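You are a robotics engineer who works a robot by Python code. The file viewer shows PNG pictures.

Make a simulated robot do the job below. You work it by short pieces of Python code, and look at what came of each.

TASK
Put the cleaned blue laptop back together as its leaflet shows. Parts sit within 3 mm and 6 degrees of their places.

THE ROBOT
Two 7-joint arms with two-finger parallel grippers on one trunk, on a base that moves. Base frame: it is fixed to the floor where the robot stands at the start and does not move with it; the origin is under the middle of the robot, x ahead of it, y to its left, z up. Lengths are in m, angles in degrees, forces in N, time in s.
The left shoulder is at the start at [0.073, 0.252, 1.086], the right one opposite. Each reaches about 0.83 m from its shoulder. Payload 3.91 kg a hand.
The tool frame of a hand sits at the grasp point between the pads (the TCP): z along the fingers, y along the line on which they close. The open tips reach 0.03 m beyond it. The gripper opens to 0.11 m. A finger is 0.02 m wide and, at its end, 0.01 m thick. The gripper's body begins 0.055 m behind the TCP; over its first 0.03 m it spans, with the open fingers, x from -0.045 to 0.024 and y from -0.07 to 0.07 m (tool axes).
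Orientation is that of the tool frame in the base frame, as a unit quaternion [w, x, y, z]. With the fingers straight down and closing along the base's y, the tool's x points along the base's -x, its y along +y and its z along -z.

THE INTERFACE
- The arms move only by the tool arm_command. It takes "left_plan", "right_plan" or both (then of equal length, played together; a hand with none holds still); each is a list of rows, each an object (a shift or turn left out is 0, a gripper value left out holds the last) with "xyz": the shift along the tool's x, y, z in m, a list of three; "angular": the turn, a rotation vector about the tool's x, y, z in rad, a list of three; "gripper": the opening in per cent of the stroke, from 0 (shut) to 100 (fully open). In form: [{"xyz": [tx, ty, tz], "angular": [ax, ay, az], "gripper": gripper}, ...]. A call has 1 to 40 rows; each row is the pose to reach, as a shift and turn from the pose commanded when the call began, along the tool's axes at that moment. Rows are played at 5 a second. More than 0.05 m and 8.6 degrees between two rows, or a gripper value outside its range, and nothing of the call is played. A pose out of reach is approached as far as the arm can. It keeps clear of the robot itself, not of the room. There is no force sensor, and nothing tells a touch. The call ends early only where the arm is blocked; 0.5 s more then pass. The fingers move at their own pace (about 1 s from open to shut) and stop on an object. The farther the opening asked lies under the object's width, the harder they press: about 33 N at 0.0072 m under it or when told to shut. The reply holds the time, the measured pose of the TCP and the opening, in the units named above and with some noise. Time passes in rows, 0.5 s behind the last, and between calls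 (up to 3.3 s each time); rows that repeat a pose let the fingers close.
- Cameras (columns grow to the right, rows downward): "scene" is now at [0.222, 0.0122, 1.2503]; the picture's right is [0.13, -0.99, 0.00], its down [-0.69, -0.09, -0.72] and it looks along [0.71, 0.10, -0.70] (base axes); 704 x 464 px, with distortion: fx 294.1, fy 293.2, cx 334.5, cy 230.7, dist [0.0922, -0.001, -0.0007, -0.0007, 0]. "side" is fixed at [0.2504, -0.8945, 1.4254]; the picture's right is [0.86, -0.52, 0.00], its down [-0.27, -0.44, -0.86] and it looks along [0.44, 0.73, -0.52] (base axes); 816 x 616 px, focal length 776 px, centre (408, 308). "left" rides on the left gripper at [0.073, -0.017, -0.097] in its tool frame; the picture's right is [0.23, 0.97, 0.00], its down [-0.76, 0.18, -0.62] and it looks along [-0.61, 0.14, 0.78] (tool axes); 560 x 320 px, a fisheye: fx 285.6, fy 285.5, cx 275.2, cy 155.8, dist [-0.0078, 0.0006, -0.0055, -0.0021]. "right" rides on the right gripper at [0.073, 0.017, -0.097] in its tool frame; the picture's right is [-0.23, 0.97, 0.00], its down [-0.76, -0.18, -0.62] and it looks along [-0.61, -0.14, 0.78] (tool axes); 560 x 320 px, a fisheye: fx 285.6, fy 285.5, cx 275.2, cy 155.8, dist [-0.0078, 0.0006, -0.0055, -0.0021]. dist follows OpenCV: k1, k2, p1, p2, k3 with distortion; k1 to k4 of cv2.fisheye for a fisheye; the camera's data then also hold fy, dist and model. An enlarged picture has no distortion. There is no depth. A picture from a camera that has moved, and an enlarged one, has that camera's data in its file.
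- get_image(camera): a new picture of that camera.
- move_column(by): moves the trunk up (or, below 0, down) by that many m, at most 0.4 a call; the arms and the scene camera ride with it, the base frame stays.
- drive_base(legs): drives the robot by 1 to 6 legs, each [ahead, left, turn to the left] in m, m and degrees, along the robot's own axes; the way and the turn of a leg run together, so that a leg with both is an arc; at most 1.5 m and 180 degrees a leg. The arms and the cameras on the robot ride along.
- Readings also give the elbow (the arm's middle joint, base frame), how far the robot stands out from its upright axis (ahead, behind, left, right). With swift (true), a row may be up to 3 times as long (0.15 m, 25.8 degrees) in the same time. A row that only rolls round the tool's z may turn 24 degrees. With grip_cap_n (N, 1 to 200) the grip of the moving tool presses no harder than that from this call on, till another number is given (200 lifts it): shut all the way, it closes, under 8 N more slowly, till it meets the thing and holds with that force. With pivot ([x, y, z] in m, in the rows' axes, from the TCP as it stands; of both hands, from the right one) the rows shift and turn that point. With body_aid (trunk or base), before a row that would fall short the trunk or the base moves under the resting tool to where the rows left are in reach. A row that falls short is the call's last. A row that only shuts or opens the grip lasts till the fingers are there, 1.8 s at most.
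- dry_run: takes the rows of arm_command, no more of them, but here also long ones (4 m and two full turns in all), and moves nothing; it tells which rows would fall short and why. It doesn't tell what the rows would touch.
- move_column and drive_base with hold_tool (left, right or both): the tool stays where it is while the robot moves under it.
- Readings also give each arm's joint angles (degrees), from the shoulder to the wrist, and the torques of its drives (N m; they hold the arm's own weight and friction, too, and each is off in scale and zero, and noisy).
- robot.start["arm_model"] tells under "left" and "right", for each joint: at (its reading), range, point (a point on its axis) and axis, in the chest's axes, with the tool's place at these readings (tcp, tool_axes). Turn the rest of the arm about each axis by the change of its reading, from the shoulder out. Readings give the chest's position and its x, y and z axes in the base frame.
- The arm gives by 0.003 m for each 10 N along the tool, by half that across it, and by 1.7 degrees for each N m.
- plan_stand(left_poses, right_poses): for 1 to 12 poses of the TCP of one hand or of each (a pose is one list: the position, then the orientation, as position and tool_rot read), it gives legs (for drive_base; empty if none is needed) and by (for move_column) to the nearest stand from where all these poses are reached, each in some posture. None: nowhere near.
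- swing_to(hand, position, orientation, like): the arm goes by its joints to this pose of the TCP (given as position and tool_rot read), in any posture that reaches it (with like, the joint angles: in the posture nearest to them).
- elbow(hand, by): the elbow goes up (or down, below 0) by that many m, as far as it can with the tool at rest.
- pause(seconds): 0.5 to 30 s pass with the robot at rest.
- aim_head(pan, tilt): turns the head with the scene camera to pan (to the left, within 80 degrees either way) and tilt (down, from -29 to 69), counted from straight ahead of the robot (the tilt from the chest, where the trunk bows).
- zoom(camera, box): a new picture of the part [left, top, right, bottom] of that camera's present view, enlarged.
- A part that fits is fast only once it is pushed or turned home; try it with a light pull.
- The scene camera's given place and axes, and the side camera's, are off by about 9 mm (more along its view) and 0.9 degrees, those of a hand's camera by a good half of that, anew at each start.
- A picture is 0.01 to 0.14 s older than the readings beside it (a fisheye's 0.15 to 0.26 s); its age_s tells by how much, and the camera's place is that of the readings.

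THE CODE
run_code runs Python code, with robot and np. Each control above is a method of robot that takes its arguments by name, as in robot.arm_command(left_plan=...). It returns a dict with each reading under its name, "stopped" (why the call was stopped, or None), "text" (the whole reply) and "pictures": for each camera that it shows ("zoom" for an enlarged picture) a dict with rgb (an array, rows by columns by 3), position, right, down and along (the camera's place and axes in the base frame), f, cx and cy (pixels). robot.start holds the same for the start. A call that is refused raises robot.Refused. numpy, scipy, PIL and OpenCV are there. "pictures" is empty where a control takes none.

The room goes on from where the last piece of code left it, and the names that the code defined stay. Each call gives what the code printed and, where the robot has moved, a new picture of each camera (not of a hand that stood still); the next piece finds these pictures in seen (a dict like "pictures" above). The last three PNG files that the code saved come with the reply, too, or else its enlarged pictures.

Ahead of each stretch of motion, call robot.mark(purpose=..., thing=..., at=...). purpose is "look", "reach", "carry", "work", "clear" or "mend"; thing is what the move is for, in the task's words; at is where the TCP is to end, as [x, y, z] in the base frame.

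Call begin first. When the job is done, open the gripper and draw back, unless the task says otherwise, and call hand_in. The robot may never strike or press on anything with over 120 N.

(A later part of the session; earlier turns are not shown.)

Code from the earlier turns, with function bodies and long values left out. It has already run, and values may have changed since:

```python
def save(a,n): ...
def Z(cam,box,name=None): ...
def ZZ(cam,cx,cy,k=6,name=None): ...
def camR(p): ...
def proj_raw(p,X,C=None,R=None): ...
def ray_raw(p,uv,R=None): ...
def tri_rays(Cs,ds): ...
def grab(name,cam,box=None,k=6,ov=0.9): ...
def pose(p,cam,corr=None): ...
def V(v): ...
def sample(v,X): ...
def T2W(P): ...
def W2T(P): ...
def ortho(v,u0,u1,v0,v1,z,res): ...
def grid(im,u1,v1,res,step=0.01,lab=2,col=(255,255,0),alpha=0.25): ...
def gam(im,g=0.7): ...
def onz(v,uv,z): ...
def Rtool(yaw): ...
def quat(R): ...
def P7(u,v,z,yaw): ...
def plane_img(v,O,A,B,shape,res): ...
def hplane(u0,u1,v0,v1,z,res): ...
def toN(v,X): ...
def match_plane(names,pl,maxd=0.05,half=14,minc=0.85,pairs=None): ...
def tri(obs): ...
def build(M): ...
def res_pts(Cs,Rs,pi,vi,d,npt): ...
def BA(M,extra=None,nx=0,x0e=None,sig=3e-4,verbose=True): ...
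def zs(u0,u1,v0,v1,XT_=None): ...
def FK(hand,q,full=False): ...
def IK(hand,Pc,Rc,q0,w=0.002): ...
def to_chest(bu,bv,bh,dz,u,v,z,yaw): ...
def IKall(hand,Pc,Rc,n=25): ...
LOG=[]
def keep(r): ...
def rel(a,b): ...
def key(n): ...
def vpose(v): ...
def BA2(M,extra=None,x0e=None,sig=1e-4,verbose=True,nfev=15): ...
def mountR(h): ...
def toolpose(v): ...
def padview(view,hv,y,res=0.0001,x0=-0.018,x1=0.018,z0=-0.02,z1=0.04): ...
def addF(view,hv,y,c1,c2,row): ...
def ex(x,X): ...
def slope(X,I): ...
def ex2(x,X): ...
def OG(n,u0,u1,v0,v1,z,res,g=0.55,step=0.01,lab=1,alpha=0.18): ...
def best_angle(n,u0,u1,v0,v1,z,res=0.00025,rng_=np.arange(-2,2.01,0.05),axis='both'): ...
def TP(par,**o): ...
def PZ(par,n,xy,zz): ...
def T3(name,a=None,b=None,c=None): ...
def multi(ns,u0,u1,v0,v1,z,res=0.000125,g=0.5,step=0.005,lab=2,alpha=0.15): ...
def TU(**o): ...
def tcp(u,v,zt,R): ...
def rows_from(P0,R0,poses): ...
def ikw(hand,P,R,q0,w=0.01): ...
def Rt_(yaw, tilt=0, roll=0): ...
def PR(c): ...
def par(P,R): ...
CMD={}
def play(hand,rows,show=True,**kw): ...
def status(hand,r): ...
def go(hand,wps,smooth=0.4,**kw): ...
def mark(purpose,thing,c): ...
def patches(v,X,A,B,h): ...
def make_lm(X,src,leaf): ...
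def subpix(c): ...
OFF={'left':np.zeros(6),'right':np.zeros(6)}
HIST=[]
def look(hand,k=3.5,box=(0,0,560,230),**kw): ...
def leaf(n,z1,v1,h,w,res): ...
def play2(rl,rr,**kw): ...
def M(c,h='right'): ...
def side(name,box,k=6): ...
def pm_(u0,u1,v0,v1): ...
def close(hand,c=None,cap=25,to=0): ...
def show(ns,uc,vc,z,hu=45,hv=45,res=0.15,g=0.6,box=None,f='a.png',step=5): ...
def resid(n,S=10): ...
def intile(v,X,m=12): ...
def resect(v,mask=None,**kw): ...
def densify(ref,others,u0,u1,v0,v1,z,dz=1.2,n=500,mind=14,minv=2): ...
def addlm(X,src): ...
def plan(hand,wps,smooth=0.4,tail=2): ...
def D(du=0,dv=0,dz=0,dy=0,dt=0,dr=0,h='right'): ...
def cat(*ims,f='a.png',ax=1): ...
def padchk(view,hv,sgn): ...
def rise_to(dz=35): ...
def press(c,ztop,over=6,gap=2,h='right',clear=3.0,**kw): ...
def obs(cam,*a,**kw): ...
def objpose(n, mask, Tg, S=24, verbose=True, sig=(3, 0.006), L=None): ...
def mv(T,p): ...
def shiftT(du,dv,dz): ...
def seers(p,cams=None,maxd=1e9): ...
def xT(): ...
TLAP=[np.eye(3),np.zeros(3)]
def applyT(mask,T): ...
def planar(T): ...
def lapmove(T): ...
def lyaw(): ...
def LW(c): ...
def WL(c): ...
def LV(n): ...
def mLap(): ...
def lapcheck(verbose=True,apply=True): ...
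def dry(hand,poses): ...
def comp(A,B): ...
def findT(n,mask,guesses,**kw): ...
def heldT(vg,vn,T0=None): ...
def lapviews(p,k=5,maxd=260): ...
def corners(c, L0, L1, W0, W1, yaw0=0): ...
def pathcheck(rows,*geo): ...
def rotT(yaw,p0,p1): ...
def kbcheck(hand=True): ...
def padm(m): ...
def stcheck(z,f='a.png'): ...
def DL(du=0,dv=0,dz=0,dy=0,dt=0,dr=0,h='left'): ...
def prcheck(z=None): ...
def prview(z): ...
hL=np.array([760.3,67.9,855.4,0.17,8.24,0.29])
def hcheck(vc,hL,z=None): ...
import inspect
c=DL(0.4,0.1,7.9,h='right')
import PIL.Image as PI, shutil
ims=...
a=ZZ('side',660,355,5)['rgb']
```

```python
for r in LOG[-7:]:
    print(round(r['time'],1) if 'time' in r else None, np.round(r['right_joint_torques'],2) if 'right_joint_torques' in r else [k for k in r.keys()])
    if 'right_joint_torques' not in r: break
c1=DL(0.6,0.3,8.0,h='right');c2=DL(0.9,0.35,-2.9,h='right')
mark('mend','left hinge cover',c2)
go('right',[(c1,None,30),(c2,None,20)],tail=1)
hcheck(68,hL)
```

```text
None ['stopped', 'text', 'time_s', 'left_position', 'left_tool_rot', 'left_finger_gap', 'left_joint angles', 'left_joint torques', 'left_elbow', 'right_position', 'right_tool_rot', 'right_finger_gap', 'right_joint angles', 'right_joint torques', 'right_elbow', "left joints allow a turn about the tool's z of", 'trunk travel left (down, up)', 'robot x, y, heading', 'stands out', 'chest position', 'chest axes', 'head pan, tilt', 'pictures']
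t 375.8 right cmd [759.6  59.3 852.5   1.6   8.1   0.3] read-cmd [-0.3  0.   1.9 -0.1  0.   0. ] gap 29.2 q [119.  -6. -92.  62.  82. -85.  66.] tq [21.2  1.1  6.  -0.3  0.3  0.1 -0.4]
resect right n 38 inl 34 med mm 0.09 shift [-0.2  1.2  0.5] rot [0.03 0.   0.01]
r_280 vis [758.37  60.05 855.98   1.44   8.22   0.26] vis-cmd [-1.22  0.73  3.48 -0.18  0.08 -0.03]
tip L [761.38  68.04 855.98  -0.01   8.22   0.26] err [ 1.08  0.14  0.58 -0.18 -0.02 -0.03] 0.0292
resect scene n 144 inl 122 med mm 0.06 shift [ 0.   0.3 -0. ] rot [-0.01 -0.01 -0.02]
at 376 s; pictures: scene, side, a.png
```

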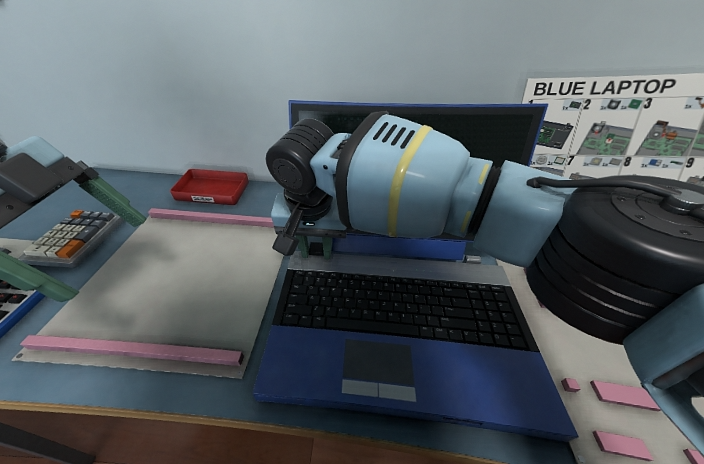

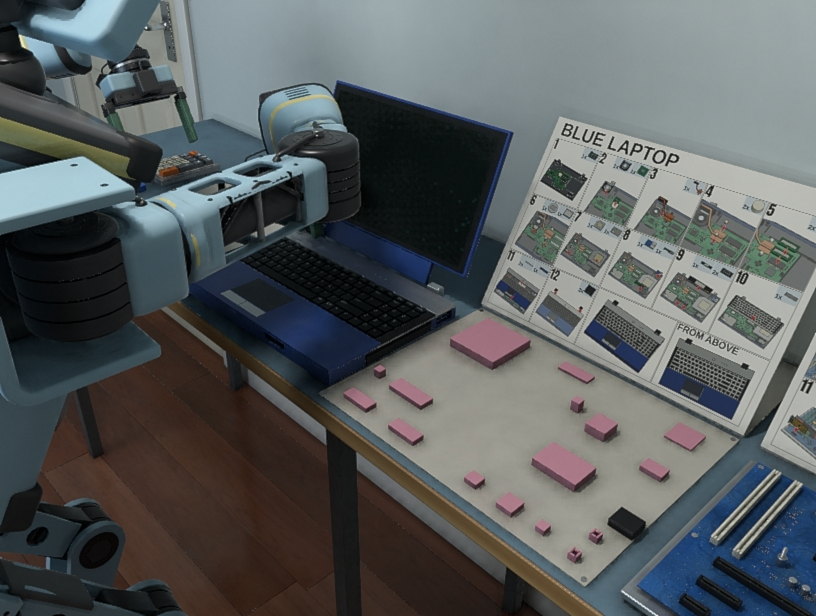

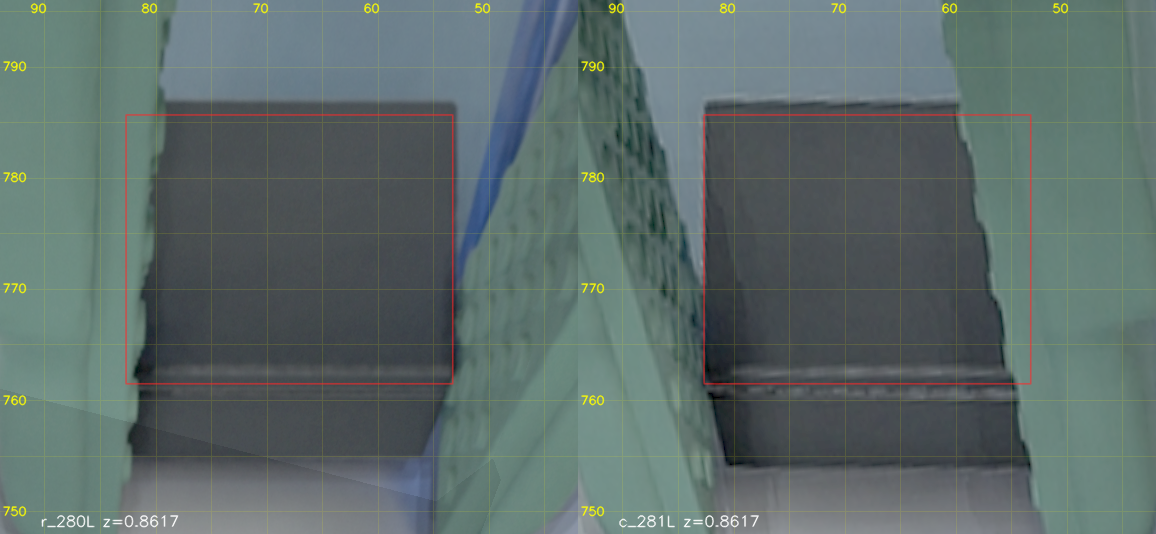

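```python
c=DL(0.0,0.15,-6.8,h='right')
mark('work','left hinge cover',c)
go('right',[(c,None,15)],tail=2)
hcheck(68,hL)
```

```text
t 377.3 right cmd [759.6  59.5 845.7   1.6   8.1   0.3] read-cmd [-0.6  0.7  6.9 -0.1  0.4  0.1] gap 29.2 q [119.  -7. -92.  62.  82. -85.  66.] tq [14.2  1.2  2.8 -1.1  0.1  0.8 -0.4]
resect right n 40 inl 36 med mm 0.09 shift [ 0.   1.  -0.8] rot [ 0.16 -0.03 -0.12]
r_282 vis [758.47  60.46 854.66   1.41   8.65   0.43] vis-cmd [-1.11  1.    8.96 -0.2   0.51  0.14]
tip L [761.49  68.45 854.66  -0.03   8.65   0.43] err [ 1.19  0.55 -0.74 -0.2   0.41  0.14] 0.0292
resect scene n 144 inl 124 med mm 0.06 shift [ 0.1  0.3 -0. ] rot [-0.   -0.01 -0.02]
at 377 s; pictures: scene, side, a.png
```

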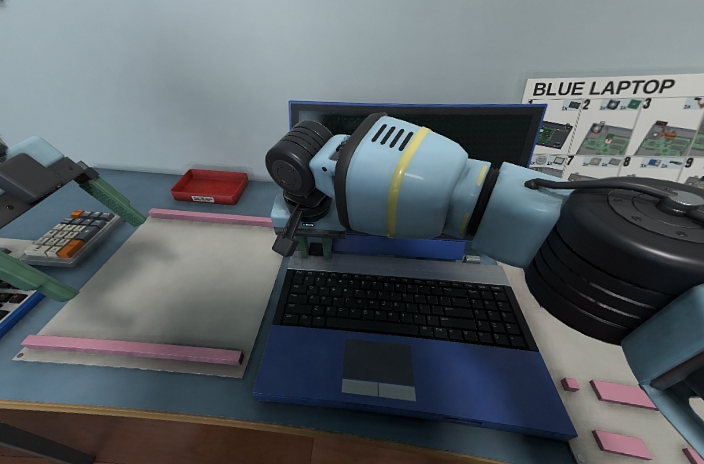

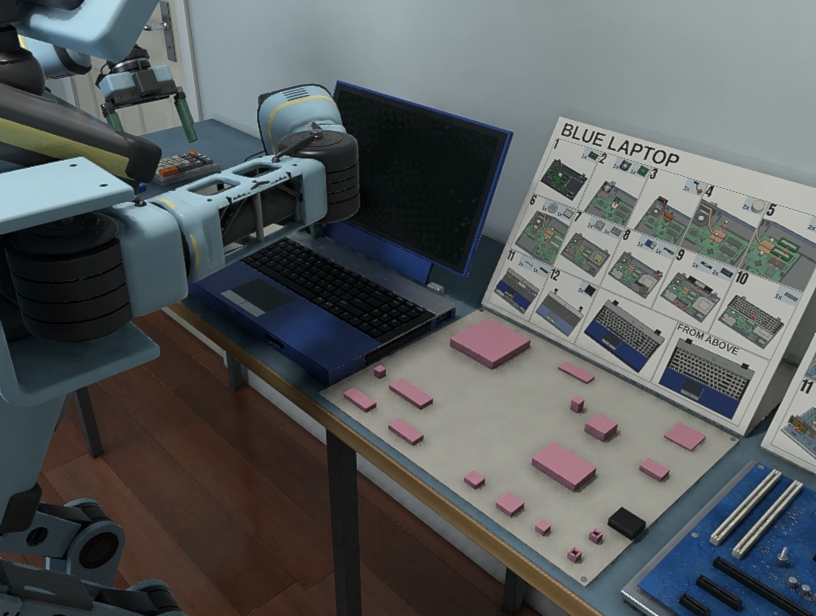

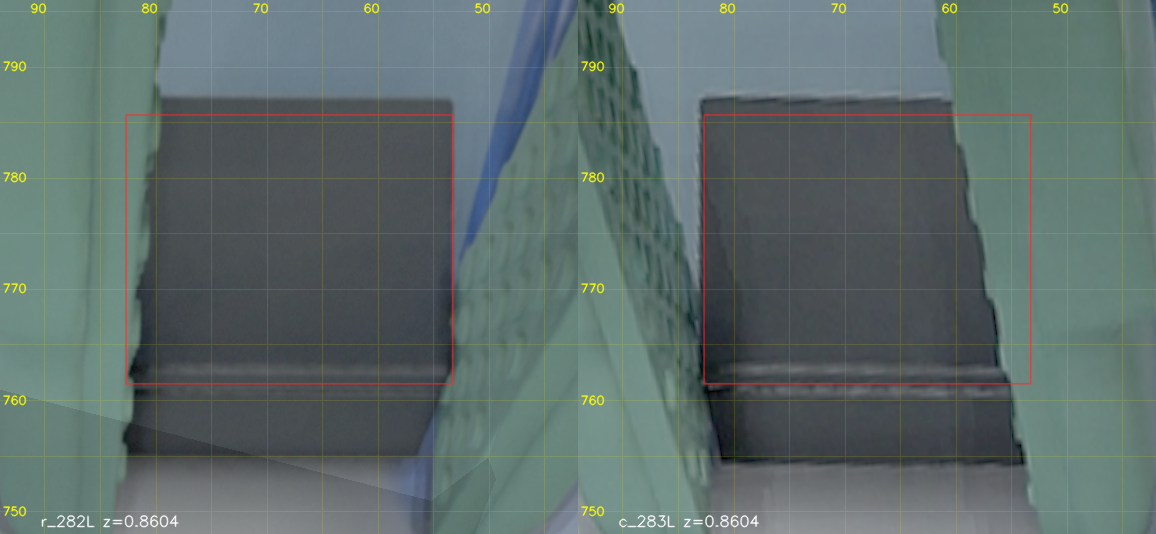

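```python
c=DL(0.1,0.05,8.4,h='right')
go('right',[(c,None,20)],tail=1)
hcheck(68,hL,z=860.4)
```

```text
t 378.8 right cmd [759.7  59.5 854.1   1.6   8.1   0.3] read-cmd [-0.6  0.5 -1.3  0.  -0.   0.3] gap 29.2 q [119.  -6. -92.  62.  82. -85.  66.] tq [23.6  1.9  7.1 -0.9 -0.  -0.3 -0.3]
resect right n 40 inl 36 med mm 0.08 shift [ 0.5 -0.5  1.5] rot [-0.    0.01 -0.09]
r_284 vis [758.39  60.47 855.03   1.52   8.08   0.48] vis-cmd [-1.29  0.95  0.93 -0.1  -0.06  0.19]
tip L [761.41  68.46 855.03   0.07   8.08   0.48] err [ 1.11  0.56 -0.37 -0.1  -0.16  0.19] 0.0292
resect scene n 142 inl 121 med mm 0.06 shift [-0.1  0.3  0. ] rot [-0.01 -0.01 -0.03]
at 379 s; pictures: scene, side, a.png
```

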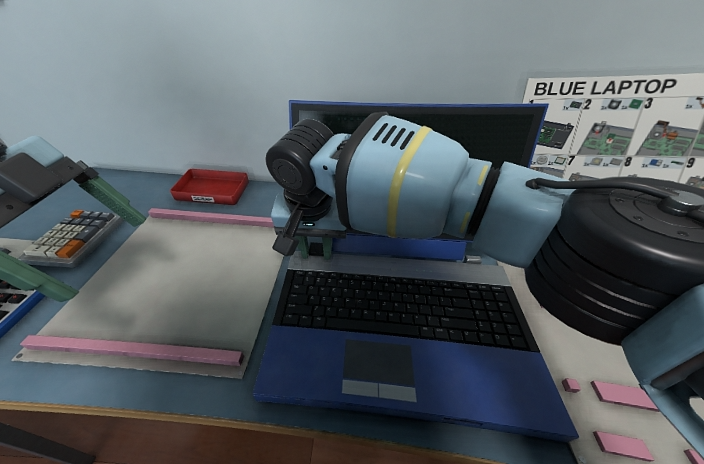

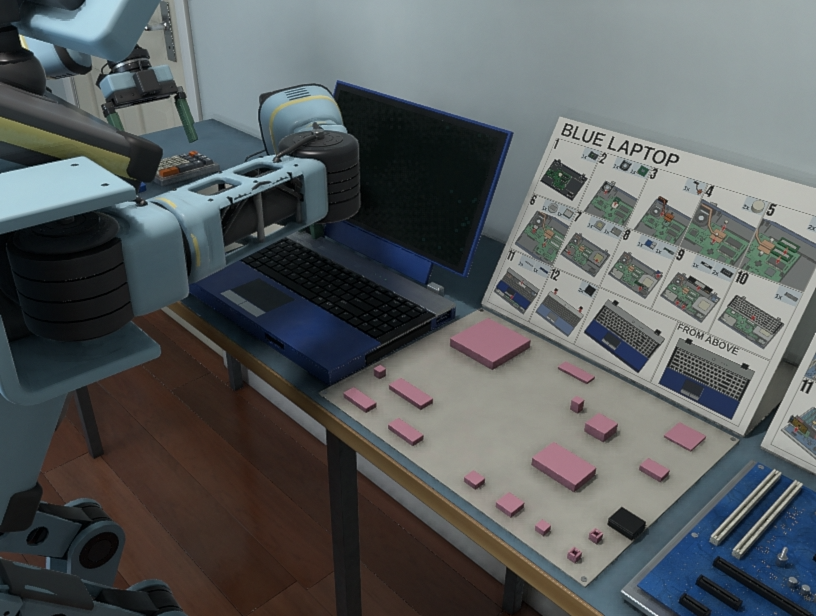

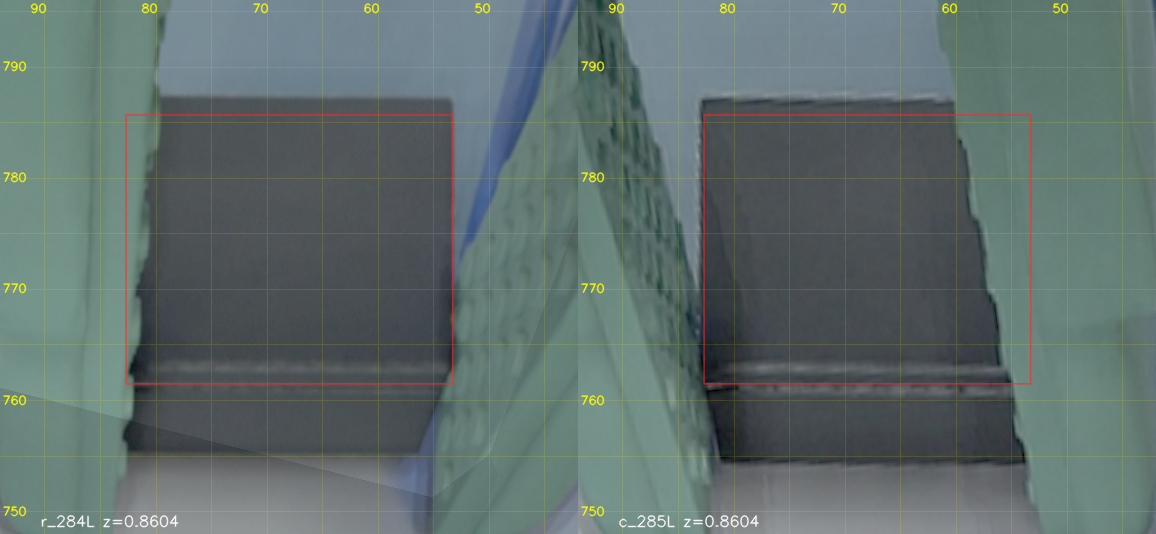

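```python
for k in HIST[-14:]:
    v=V(k);print(k,v['cmd'].round(1),(v['tip']-v['cmd']).round(2),v['gap'])
seat1=WL(V('r_284')['tip']);print(seat1)
```

```text
l_255 [575.1 -86.1 848.6 -88.6  -0.2  -3.1] [-0.12 -0.58  0.33 -0.    0.49  0.32] 91.39999999999999
l_257 [575.8 -85.7 848.6 -88.5  -0.4  -3.1] [-0.   -0.7  -0.43 -0.12  0.39  0.02] 97.19999999999999
l_260 [ 558.4 -116.1  841.5  -88.6   -0.2   -0.1] [-0.29 -0.74  9.34 -0.24  0.2  -0.  ] 3.3
r_263 [ 634.9 -661.2  846.5   -0.1    8.1   -0.1] [-1.52 -0.1   0.98 -0.19  0.03 -0.07] 42.4
r_265 [ 635.9 -660.7  828.2    0.2    8.     0.1] [-1.83 -0.32  1.75 -0.02  0.27  0.22] 29.2
r_268 [758.5  59.1 866.    1.5   8.    0.2] [-1.31  0.98  1.15 -0.13 -0.08 -0.08] 29.2
r_270 [758.5  59.1 866.    1.5   8.    0.2] [-1.31  0.98  1.15 -0.13 -0.08 -0.08] 29.2
r_272 [758.6  58.9 855.7   1.6   8.1   0.3] [-0.57  1.2   1.8  -0.09 -0.09  0.04] 29.2
r_274 [758.3  58.8 850.7   1.6   8.1   0.3] [-0.35  1.35  5.05 -0.09  0.38 -0.17] 29.2
r_276 [758.3  58.8 847.5   1.6   8.1   0.3] [ 0.16  1.63  7.17 -0.16  0.56 -0.19] 29.2
r_278 [758.7  58.9 855.4   1.6   8.1   0.3] [-0.66  1.2   1.4  -0.08 -0.08 -0.11] 29.2
r_280 [759.6  59.3 852.5   1.6   8.1   0.3] [-1.22  0.73  3.48 -0.18  0.08 -0.03] 29.2
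r_282 [759.6  59.5 845.7   1.6   8.1   0.3] [-1.11  1.    8.96 -0.2   0.51  0.14] 29.2
r_284 [759.7  59.5 854.1   1.6   8.1   0.3] [-1.29  0.95  0.93 -0.1  -0.06  0.19] 29.2
[761.4097  68.4563 855.0275   0.0726   8.0845   0.4836]
at 379 s; pictures: none, as the robot has not moved
```

```python
OFF_hinge=np.array([-1.27,0.93,1.4,-0.12,-0.04,0.0])
c0=DL(0,0,-0.5,h='right');c1=DL(-4,0,14,h='right');c2=np.array([722,15,905,1,8,0.])
OFF['right']=np.array([-1.55,-0.15,1.2,-0.15,0.05,-0.05])
hov=M([593.4,-672.9,848,0,8,0]);c3=np.array([615,-560,903,0,8,0.]);c4=hov+[0,0,22,0,0,0]
print(dry('right',[c1,c2,c3,c4,hov]))
mark('clear','left hinge cover',c1)
play('right',np.array([np.r_[c0,35.]]))
rows=plan('right',[(c1,None,50),(c2,42,150),(c3,None,230),(c4,None,200),(hov,None,80)],tail=1)
print(len(rows))
k=4
play('right',rows[:k]) if False else None
mark('reach','right hinge cover',hov)
play('right',rows)
n=look('right',k=4);nw=obs('scene',560,700,-760,-600,z=830) if False else None
show([n],607,-672.9,835.7,hu=28,hv=28,res=0.09,g=0.5,box=[(607.1,-672.9,24.2,29.4)])
```

```text
every row is in reach
None
t 379.6 right cmd [759.7  59.5 853.6   1.6   8.1   0.3] read-cmd [-0.3 -0.8  0.4  0.  -0.   0.3] gap 35.2 q [119.  -6. -92.  62.  82. -85.  66.] tq [22.9  1.3  7.1 -0.2  0.1  0.2 -0.4]
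24
t 384.5 right cmd [ 594.9 -672.8  846.8    0.2    8.     0. ] read-cmd [ 0.  -0.  -0.1  0.1  0.1  0.2] gap 41.0 q [113.  93. -87.  87.  92. -77.  -7.] tq [ 8.   3.9  8.9 -0.1  0.2  0.3 -0.3]
resect right n 19 inl 19 med mm 0.09 shift [-0.2 -0.6  2.7] rot [ 0.1  -0.09 -0.03]
r_286 vis [ 594.78 -674.24  850.85    0.16    8.16    0.02] vis-cmd [-0.17 -1.49  4.05  0.01  0.21 -0.03]
at 385 s; pictures: scene, right, side, a.png
```

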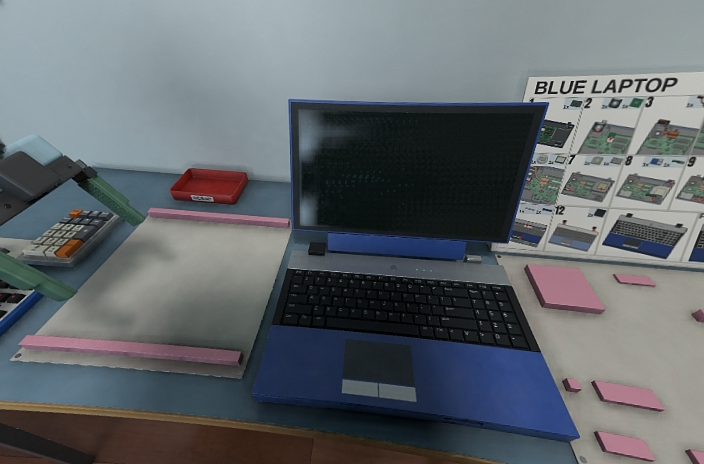

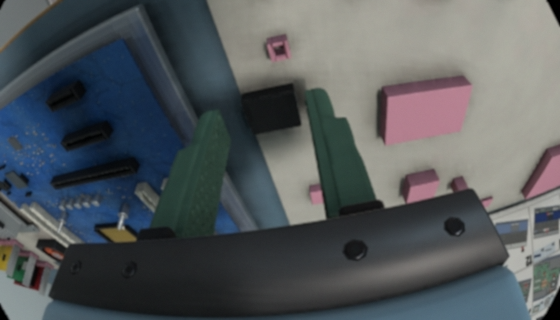

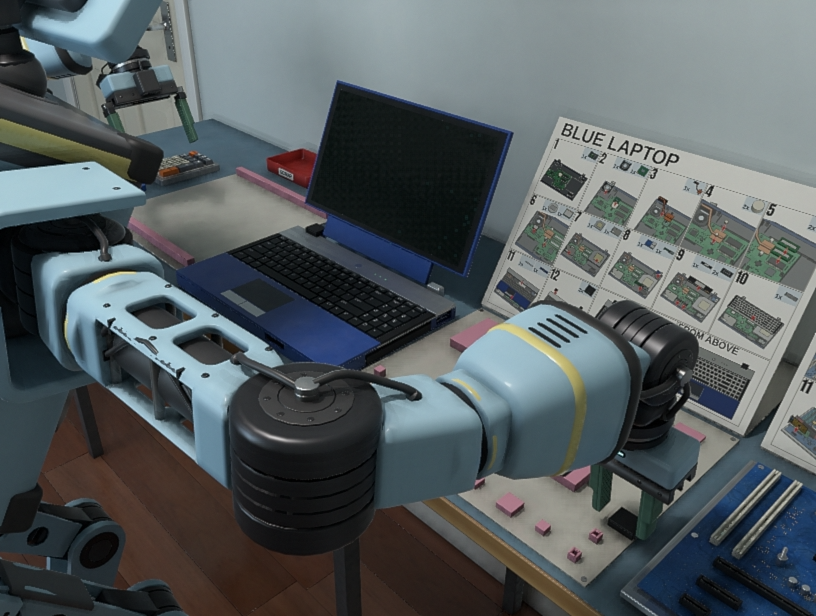

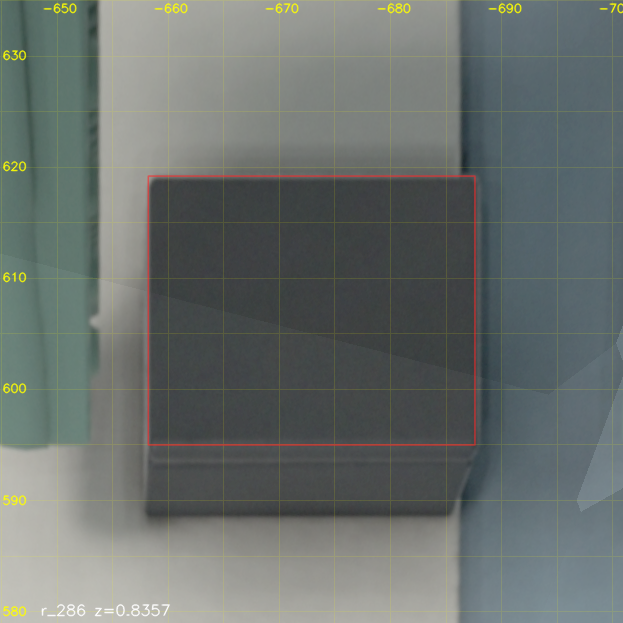

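```python
n=look('right',k=4)
a=show([n],607,-672.9,835.7,hu=28,hv=28,res=0.09,g=0.5,box=[(607.1,-672.9,24.2,29.4)],f=None)
b=show(['r_263'],648,-661.2,835.7,hu=28,hv=28,res=0.09,g=0.5,box=[(647.5,-661.2,24.2,29.4)],f=None)
cat(a,b)
print(V('r_263')['tip'],V('r_265')['tip'])
```

```text
resect right n 19 inl 19 med mm 0.1 shift [-0.2 -0.6  2.7] rot [ 0.1  -0.09 -0.02]
r_287 vis [ 594.77 -674.26  850.85    0.16    8.16    0.02] vis-cmd [-0.18 -1.51  4.05  0.01  0.21 -0.03]
[ 633.38   -661.2513  847.4829   -0.2904    8.1299   -0.1675] [ 634.0883 -661.0707  829.9714    0.1716    8.2411    0.2915]
at 385 s; pictures: a.png
```

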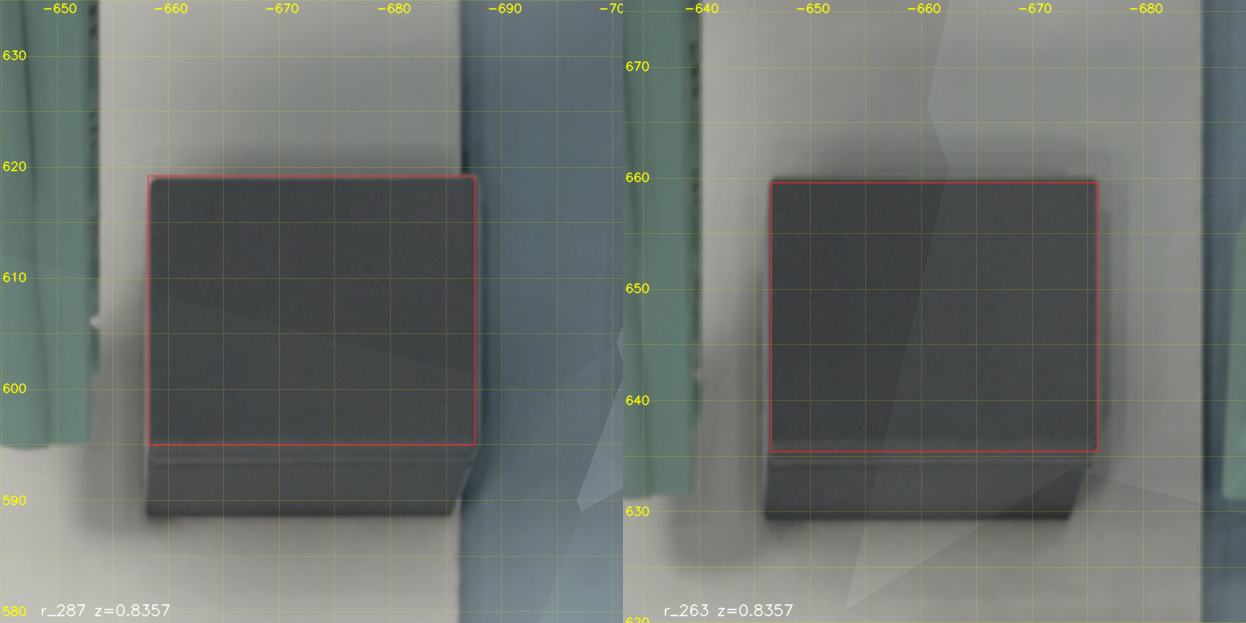

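```python
a=show([n],607,-672.9,835.7,hu=20,hv=20,res=0.06,g=0.5,f=None)
b=show(['r_263'],607+40.9,-661.1,835.7,hu=20,hv=20,res=0.06,g=0.5,f=None)
cat(a,b,f='a1.png')
ns=obs('side',560,660,-720,-630,z=840)
v=V(ns);print(v.keys())
```

```text
dict_keys(['cam', 'base', 'tiles', 'read', 'fix'])
at 385 s; pictures: a1.png
```

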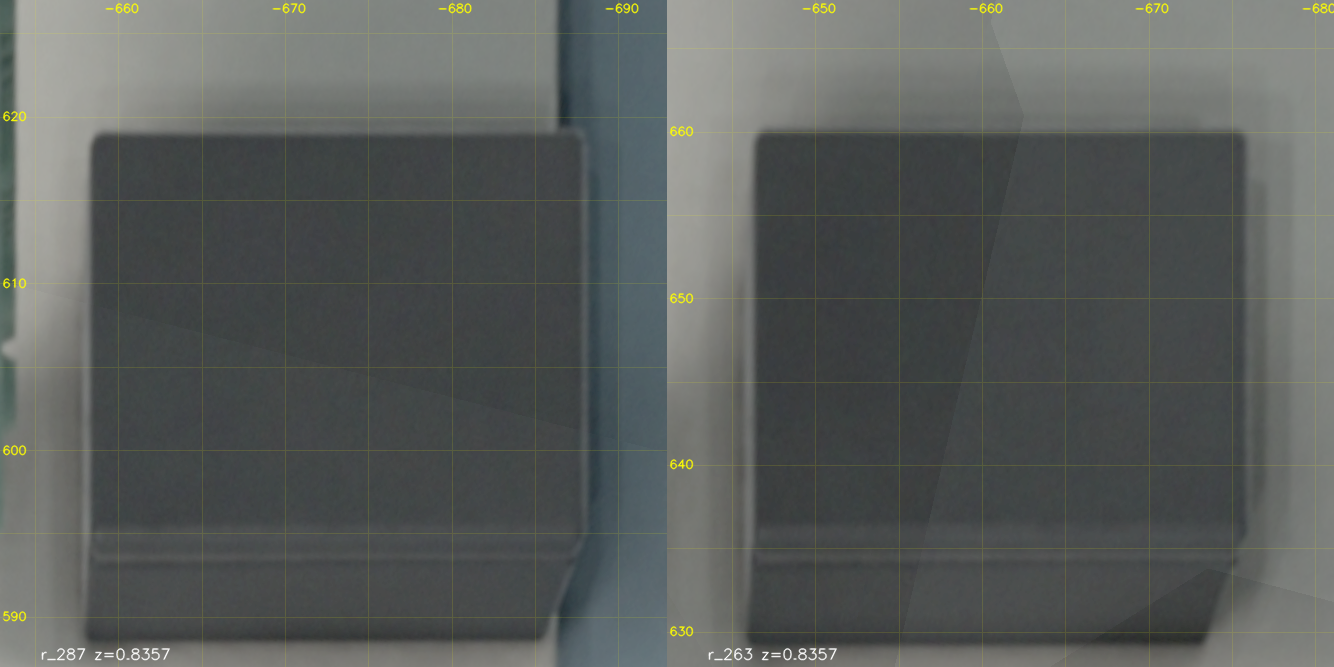

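```python
g=M([593.1,-673.05,829.7,0.1,8.2,0.1]);print(g)
mark('reach','right hinge cover',g)
go('right',[(g,37,45)],tail=2)
print(close('right',cap=200))
n=look('right',k=4)
a=show([n],607,-672.9,835.7,hu=24,hv=24,res=0.09,g=0.5,box=[(606.9,-673.1,24.2,29.4)],f=None)
b=show(['r_265'],648,-661.0,835.7,hu=24,hv=24,res=0.09,g=0.5,box=[(647.9,-661.1,24.2,29.4)],f=None)
cat(a,b)
```

```text
[ 593.2798 -671.5405  825.6473    0.0911    7.991     0.1324]
t 386.0 right cmd [ 593.3 -671.5  825.6    0.1    8.     0.1] read-cmd [-0.8 -0.7  1.1  0.2  0.1  0.1] gap 37.0 q [111.  93. -89.  88.  92. -74.  -7.] tq [ 7.4  4.1  7.9 -0.4  0.4  0.1 -0.4]
t 386.6 right cmd [ 593.3 -671.5  825.6    0.1    8.     0.1] read-cmd [-0.5  1.  -0.3  0.1  0.1 -0. ] gap 29.2 q [111.  93. -89.  88.  92. -74.  -6.] tq [ 7.2  4.2  7.9 -1.1 -0.   0.2 -0.4]
29.2
resect right n 12 inl 11 med mm 0.06 shift [ 0.2 -0.8  0.8] rot [-0.05 -0.03 -0.01]
r_289 vis [ 591.6  -670.94  827.13    0.18    8.13    0.02] vis-cmd [-1.68  0.6   1.48  0.09  0.14 -0.11]
at 387 s; pictures: scene, right, side, a.png
```

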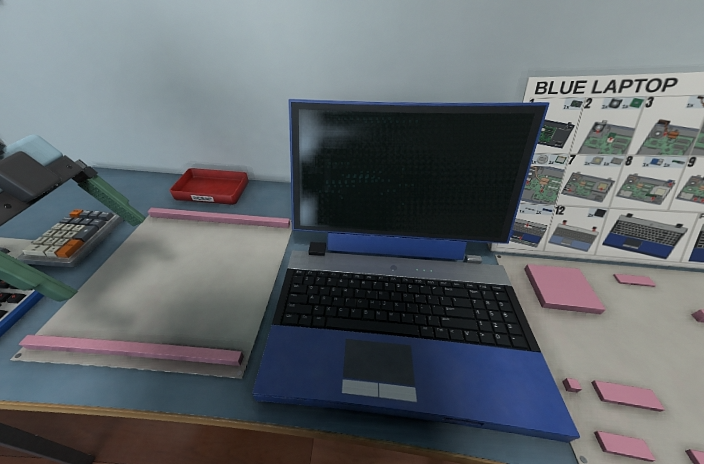

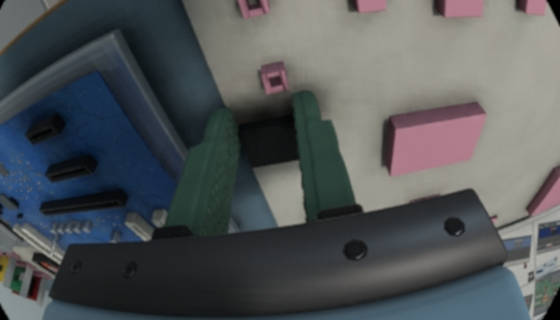

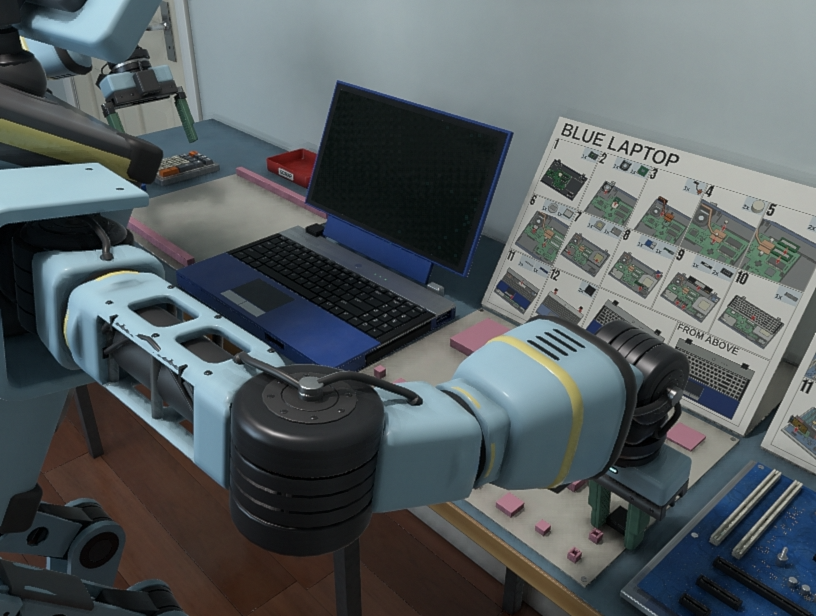

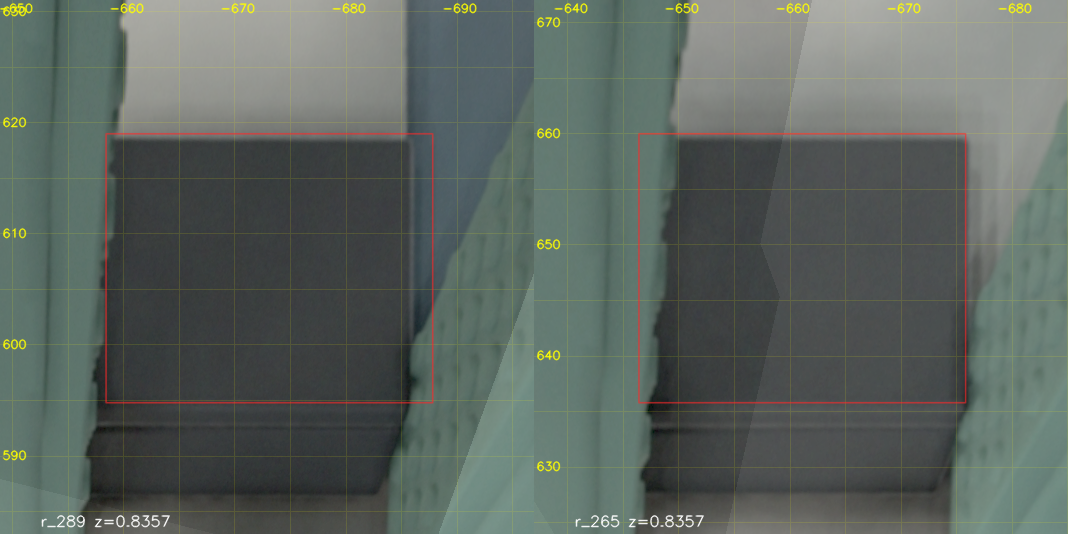

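```python
T_old=[TLAP[0].copy(),TLAP[1].copy()]
lapcheck();print(TLAP)
nw=obs('scene',640,800,-260,115,z=855)
a=show([LV(nw)],772,68.4,860.5,hu=24,hv=26,res=0.09,g=0.5,f=None,box=[(775.1,68.4,24.2,29.4)])
b=show([LV(nw)],772,-212,857,hu=24,hv=26,res=0.09,g=0.5,f=None,box=[(777.5,-212,12,24)])
cat(a,b)
```

```text
laptop moved [[-0.1, -0.0], [0.0, 0.0]]
[array([[ 0.9997, -0.0252,  0.    ],
       [ 0.0252,  0.9997,  0.    ],
       [ 0.    ,  0.    ,  1.    ]]), array([ 0.0049, -0.0268, -0.    ])]
resect scene n 144 inl 118 med mm 0.06 shift [-0.1  0.2 -0.1] rot [-0.   -0.01 -0.02]
at 387 s; pictures: a.png
```

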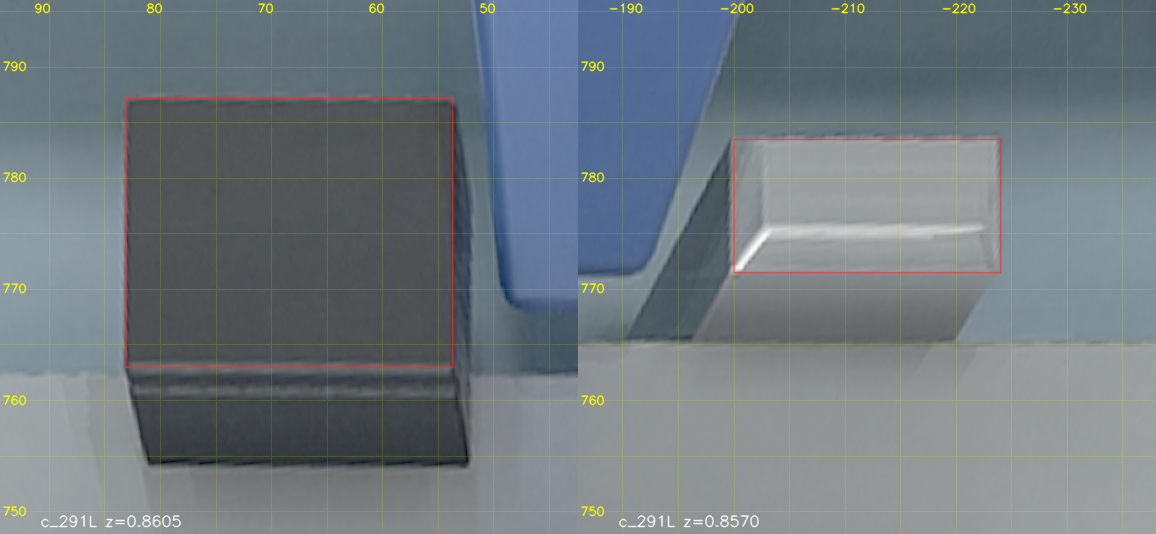

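```python
hR=np.array([760.0,-211.8,852.0,0.08,8.0,0.15])
OFF['right']=np.array([-1.4,0.6,1.35,-0.05,0.0,-0.05])
hov=M(LW(hR+[0,0,12.5,0,0,0]));pre=M(LW(hR+[-14,-8,19,0,0,0]))
c1=CMD['right']+[0,0,22,0,0,0];c2=np.array([615,-610,875,0,8,0.]);c3=np.array([725,-290,884,1.3,8,0.])
print(hov,pre);dry('right',[c1,c2,c3,pre,hov])
mark('carry','right hinge cover',M(LW(hR)))
go('right',[(c1,None,70),(c2,None,170),(c3,None,210),(pre,None,120),(hov,None,35)],tail=2)
def hcheck2(vc,hL,z=None,top=8.57):
    n=look('right',k=4);tl=WL(V(n)['tip']);print('tip L',tl.round(2),'err',(tl-hL).round(2),LOG[-1]['right_finger_gap'])
    nw=obs('scene',640,800,-260,115,z=855)
    z=tl[2]+top if z is None else z
    a=[show([LV(k)],772,vc,z,hu=24,hv=26,res=0.09,g=0.5,f=None,box=[(775.05,vc,24.2,29.4)]) for k in (n,nw)]
    cat(*a);return n,nw,tl
hcheck2(-211.8,hR)
```

```text
[ 765.4572 -220.3342  863.15      1.5766    8.        0.2   ] [ 751.6636 -228.6851  869.65      1.5766    8.        0.2   ]
every row is in reach
t 391.1 right cmd [ 765.5 -220.3  863.1    1.6    8.     0.2] read-cmd [ 1.1 -1.1 -0.3 -0.1 -0.3 -0.2] gap 29.1 q [116.  37. -85.  93.  80. -88.  54.] tq [21.5  1.1  8.9  0.2  0.1  0.3 -0.3]
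resect right n 44 inl 44 med mm 0.06 shift [-1.  -0.   0.9] rot [ 0.08 -0.07 -0.11]
r_292 vis [ 763.54 -220.24  865.36    1.43    7.9    -0.02] vis-cmd [-1.92  0.1   2.21 -0.15 -0.1  -0.22]
tip L [ 759.47 -212.29  865.36   -0.02    7.9    -0.02] err [-0.53 -0.49 13.36 -0.1  -0.1  -0.17] 0.0291
resect scene n 143 inl 118 med mm 0.06 shift [-0.2  0.2 -0. ] rot [-0.   -0.02 -0.03]
at 391 s; pictures: scene, right, side, a.png
```

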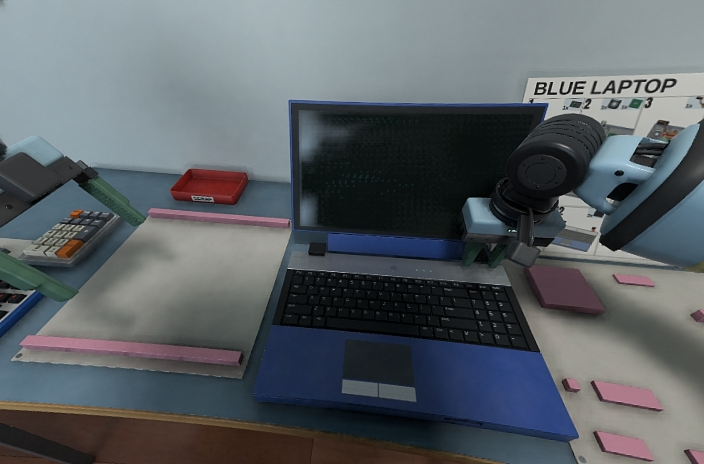

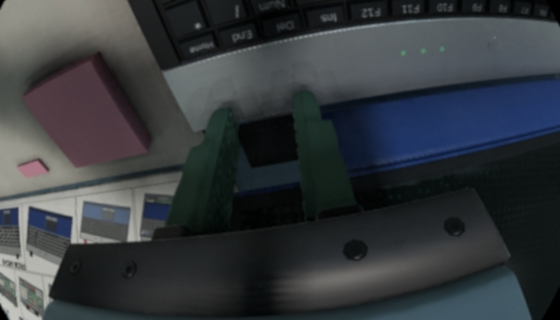

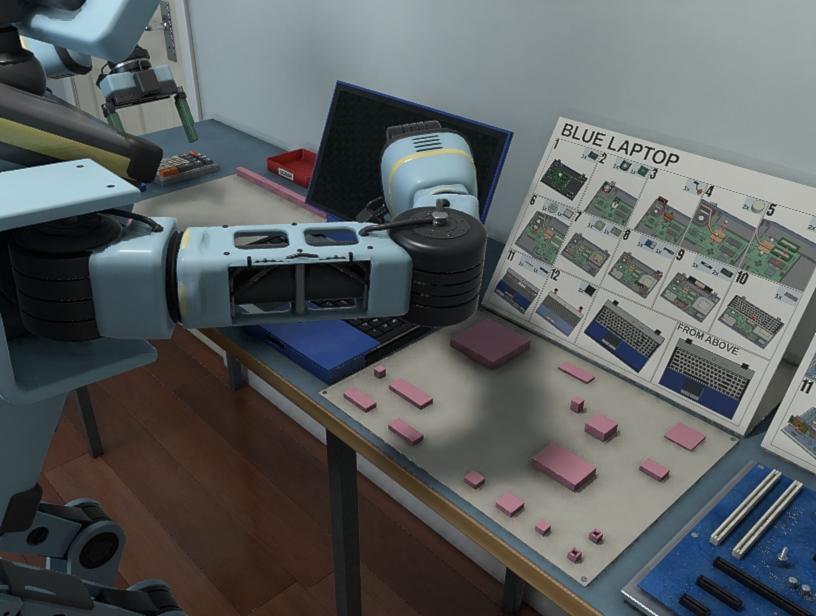

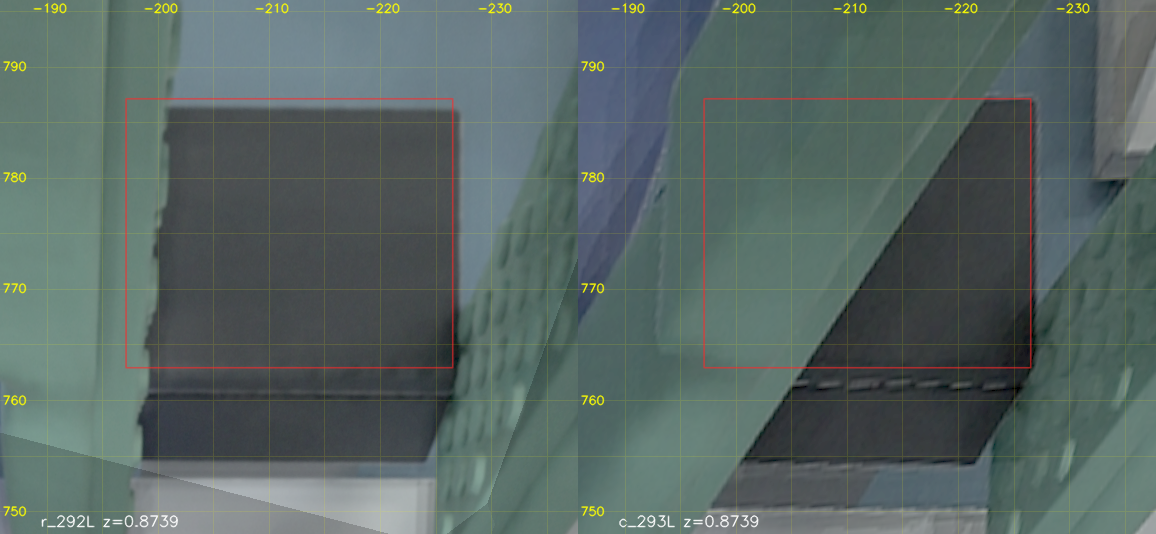

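```python
c=DL(0.3,0.4,850.7-CMD['right'][2],0.1,0.05,0.15,h='right')
go('right',[(c,None,22)],tail=2)
hcheck2(-211.8,hR)
```

```text
t 392.6 right cmd [ 765.7 -219.9  850.7    1.7    8.     0.4] read-cmd [-1.1 -1.3  1.  -0.  -0.   0.1] gap 29.1 q [115.  37. -86.  93.  79. -87.  54.] tq [20.5  1.3  7.7 -0.2 -0.2  0.6 -0.3]
resect right n 38 inl 38 med mm 0.06 shift [0.1 1.2 0.7] rot [-0.03 -0.06  0.06]
r_294 vis [ 763.94 -219.62  853.65    1.55    8.03    0.54] vis-cmd [-1.81  0.3   2.95 -0.13 -0.02  0.19]
tip L [ 759.89 -211.69  853.65    0.1     8.03    0.54] err [-0.11  0.11  1.65  0.02  0.03  0.39] 0.0291
resect scene n 139 inl 116 med mm 0.06 shift [-0.1  0.2 -0. ] rot [-0.   -0.02 -0.02]
at 393 s; pictures: scene, right, side, a.png
```

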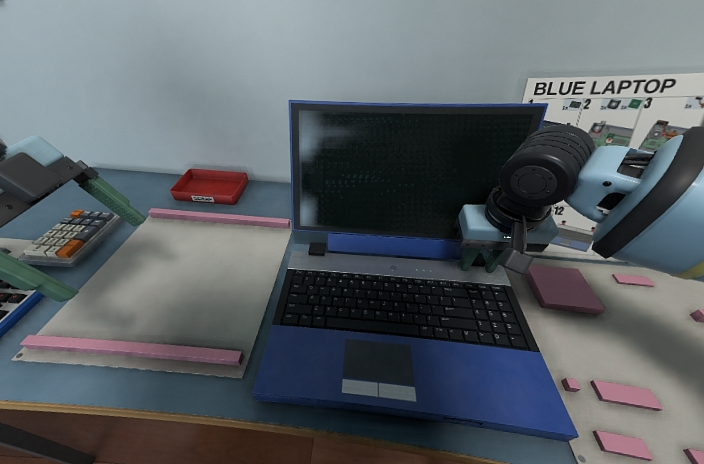

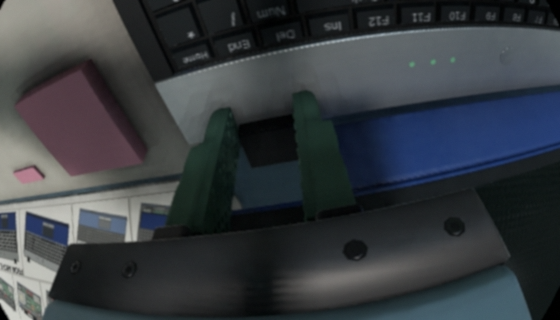

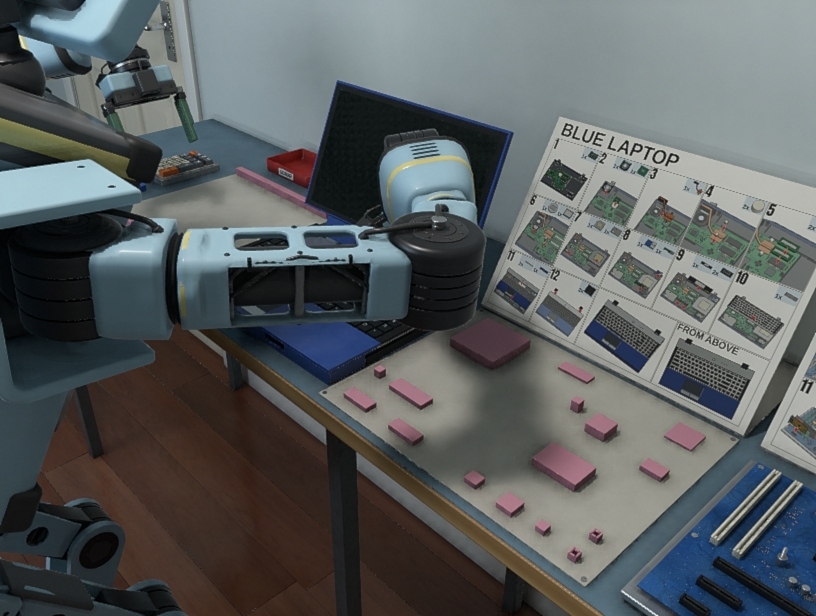

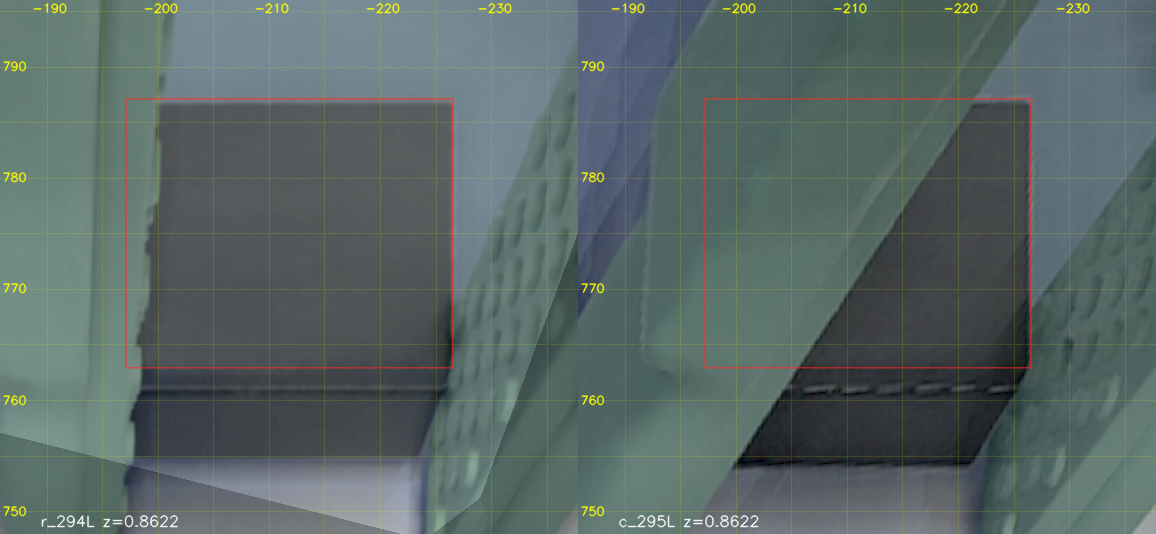

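```python
c=DL(0.2,0.0,-7.6,h='right')
mark('work','right hinge cover',c)
go('right',[(c,None,15)],tail=2)
hcheck2(-211.8,hR,z=860.5)
```

```text
t 394.1 right cmd [ 765.9 -219.9  843.1    1.7    8.     0.4] read-cmd [-1.1 -0.4  7.2 -0.1  0.2  0.2] gap 29.1 q [115.  37. -86.  93.  79. -86.  54.] tq [14.2  0.7  3.9 -0.9 -0.3  1.4 -0.4]
resect right n 37 inl 37 med mm 0.06 shift [-0.8 -0.8 -0.6] rot [-0.02 -0.04 -0.08]
r_296 vis [ 763.36 -219.57  852.53    1.41    8.33    0.47] vis-cmd [-2.59  0.36  9.43 -0.26  0.28  0.12]
tip L [ 759.31 -211.61  852.53   -0.03    8.33    0.47] err [-0.69  0.19  0.53 -0.11  0.33  0.32] 0.0291
resect scene n 140 inl 117 med mm 0.06 shift [-0.2  0.2 -0.1] rot [-0.   -0.03 -0.02]
at 394 s; pictures: scene, side, a.png
```

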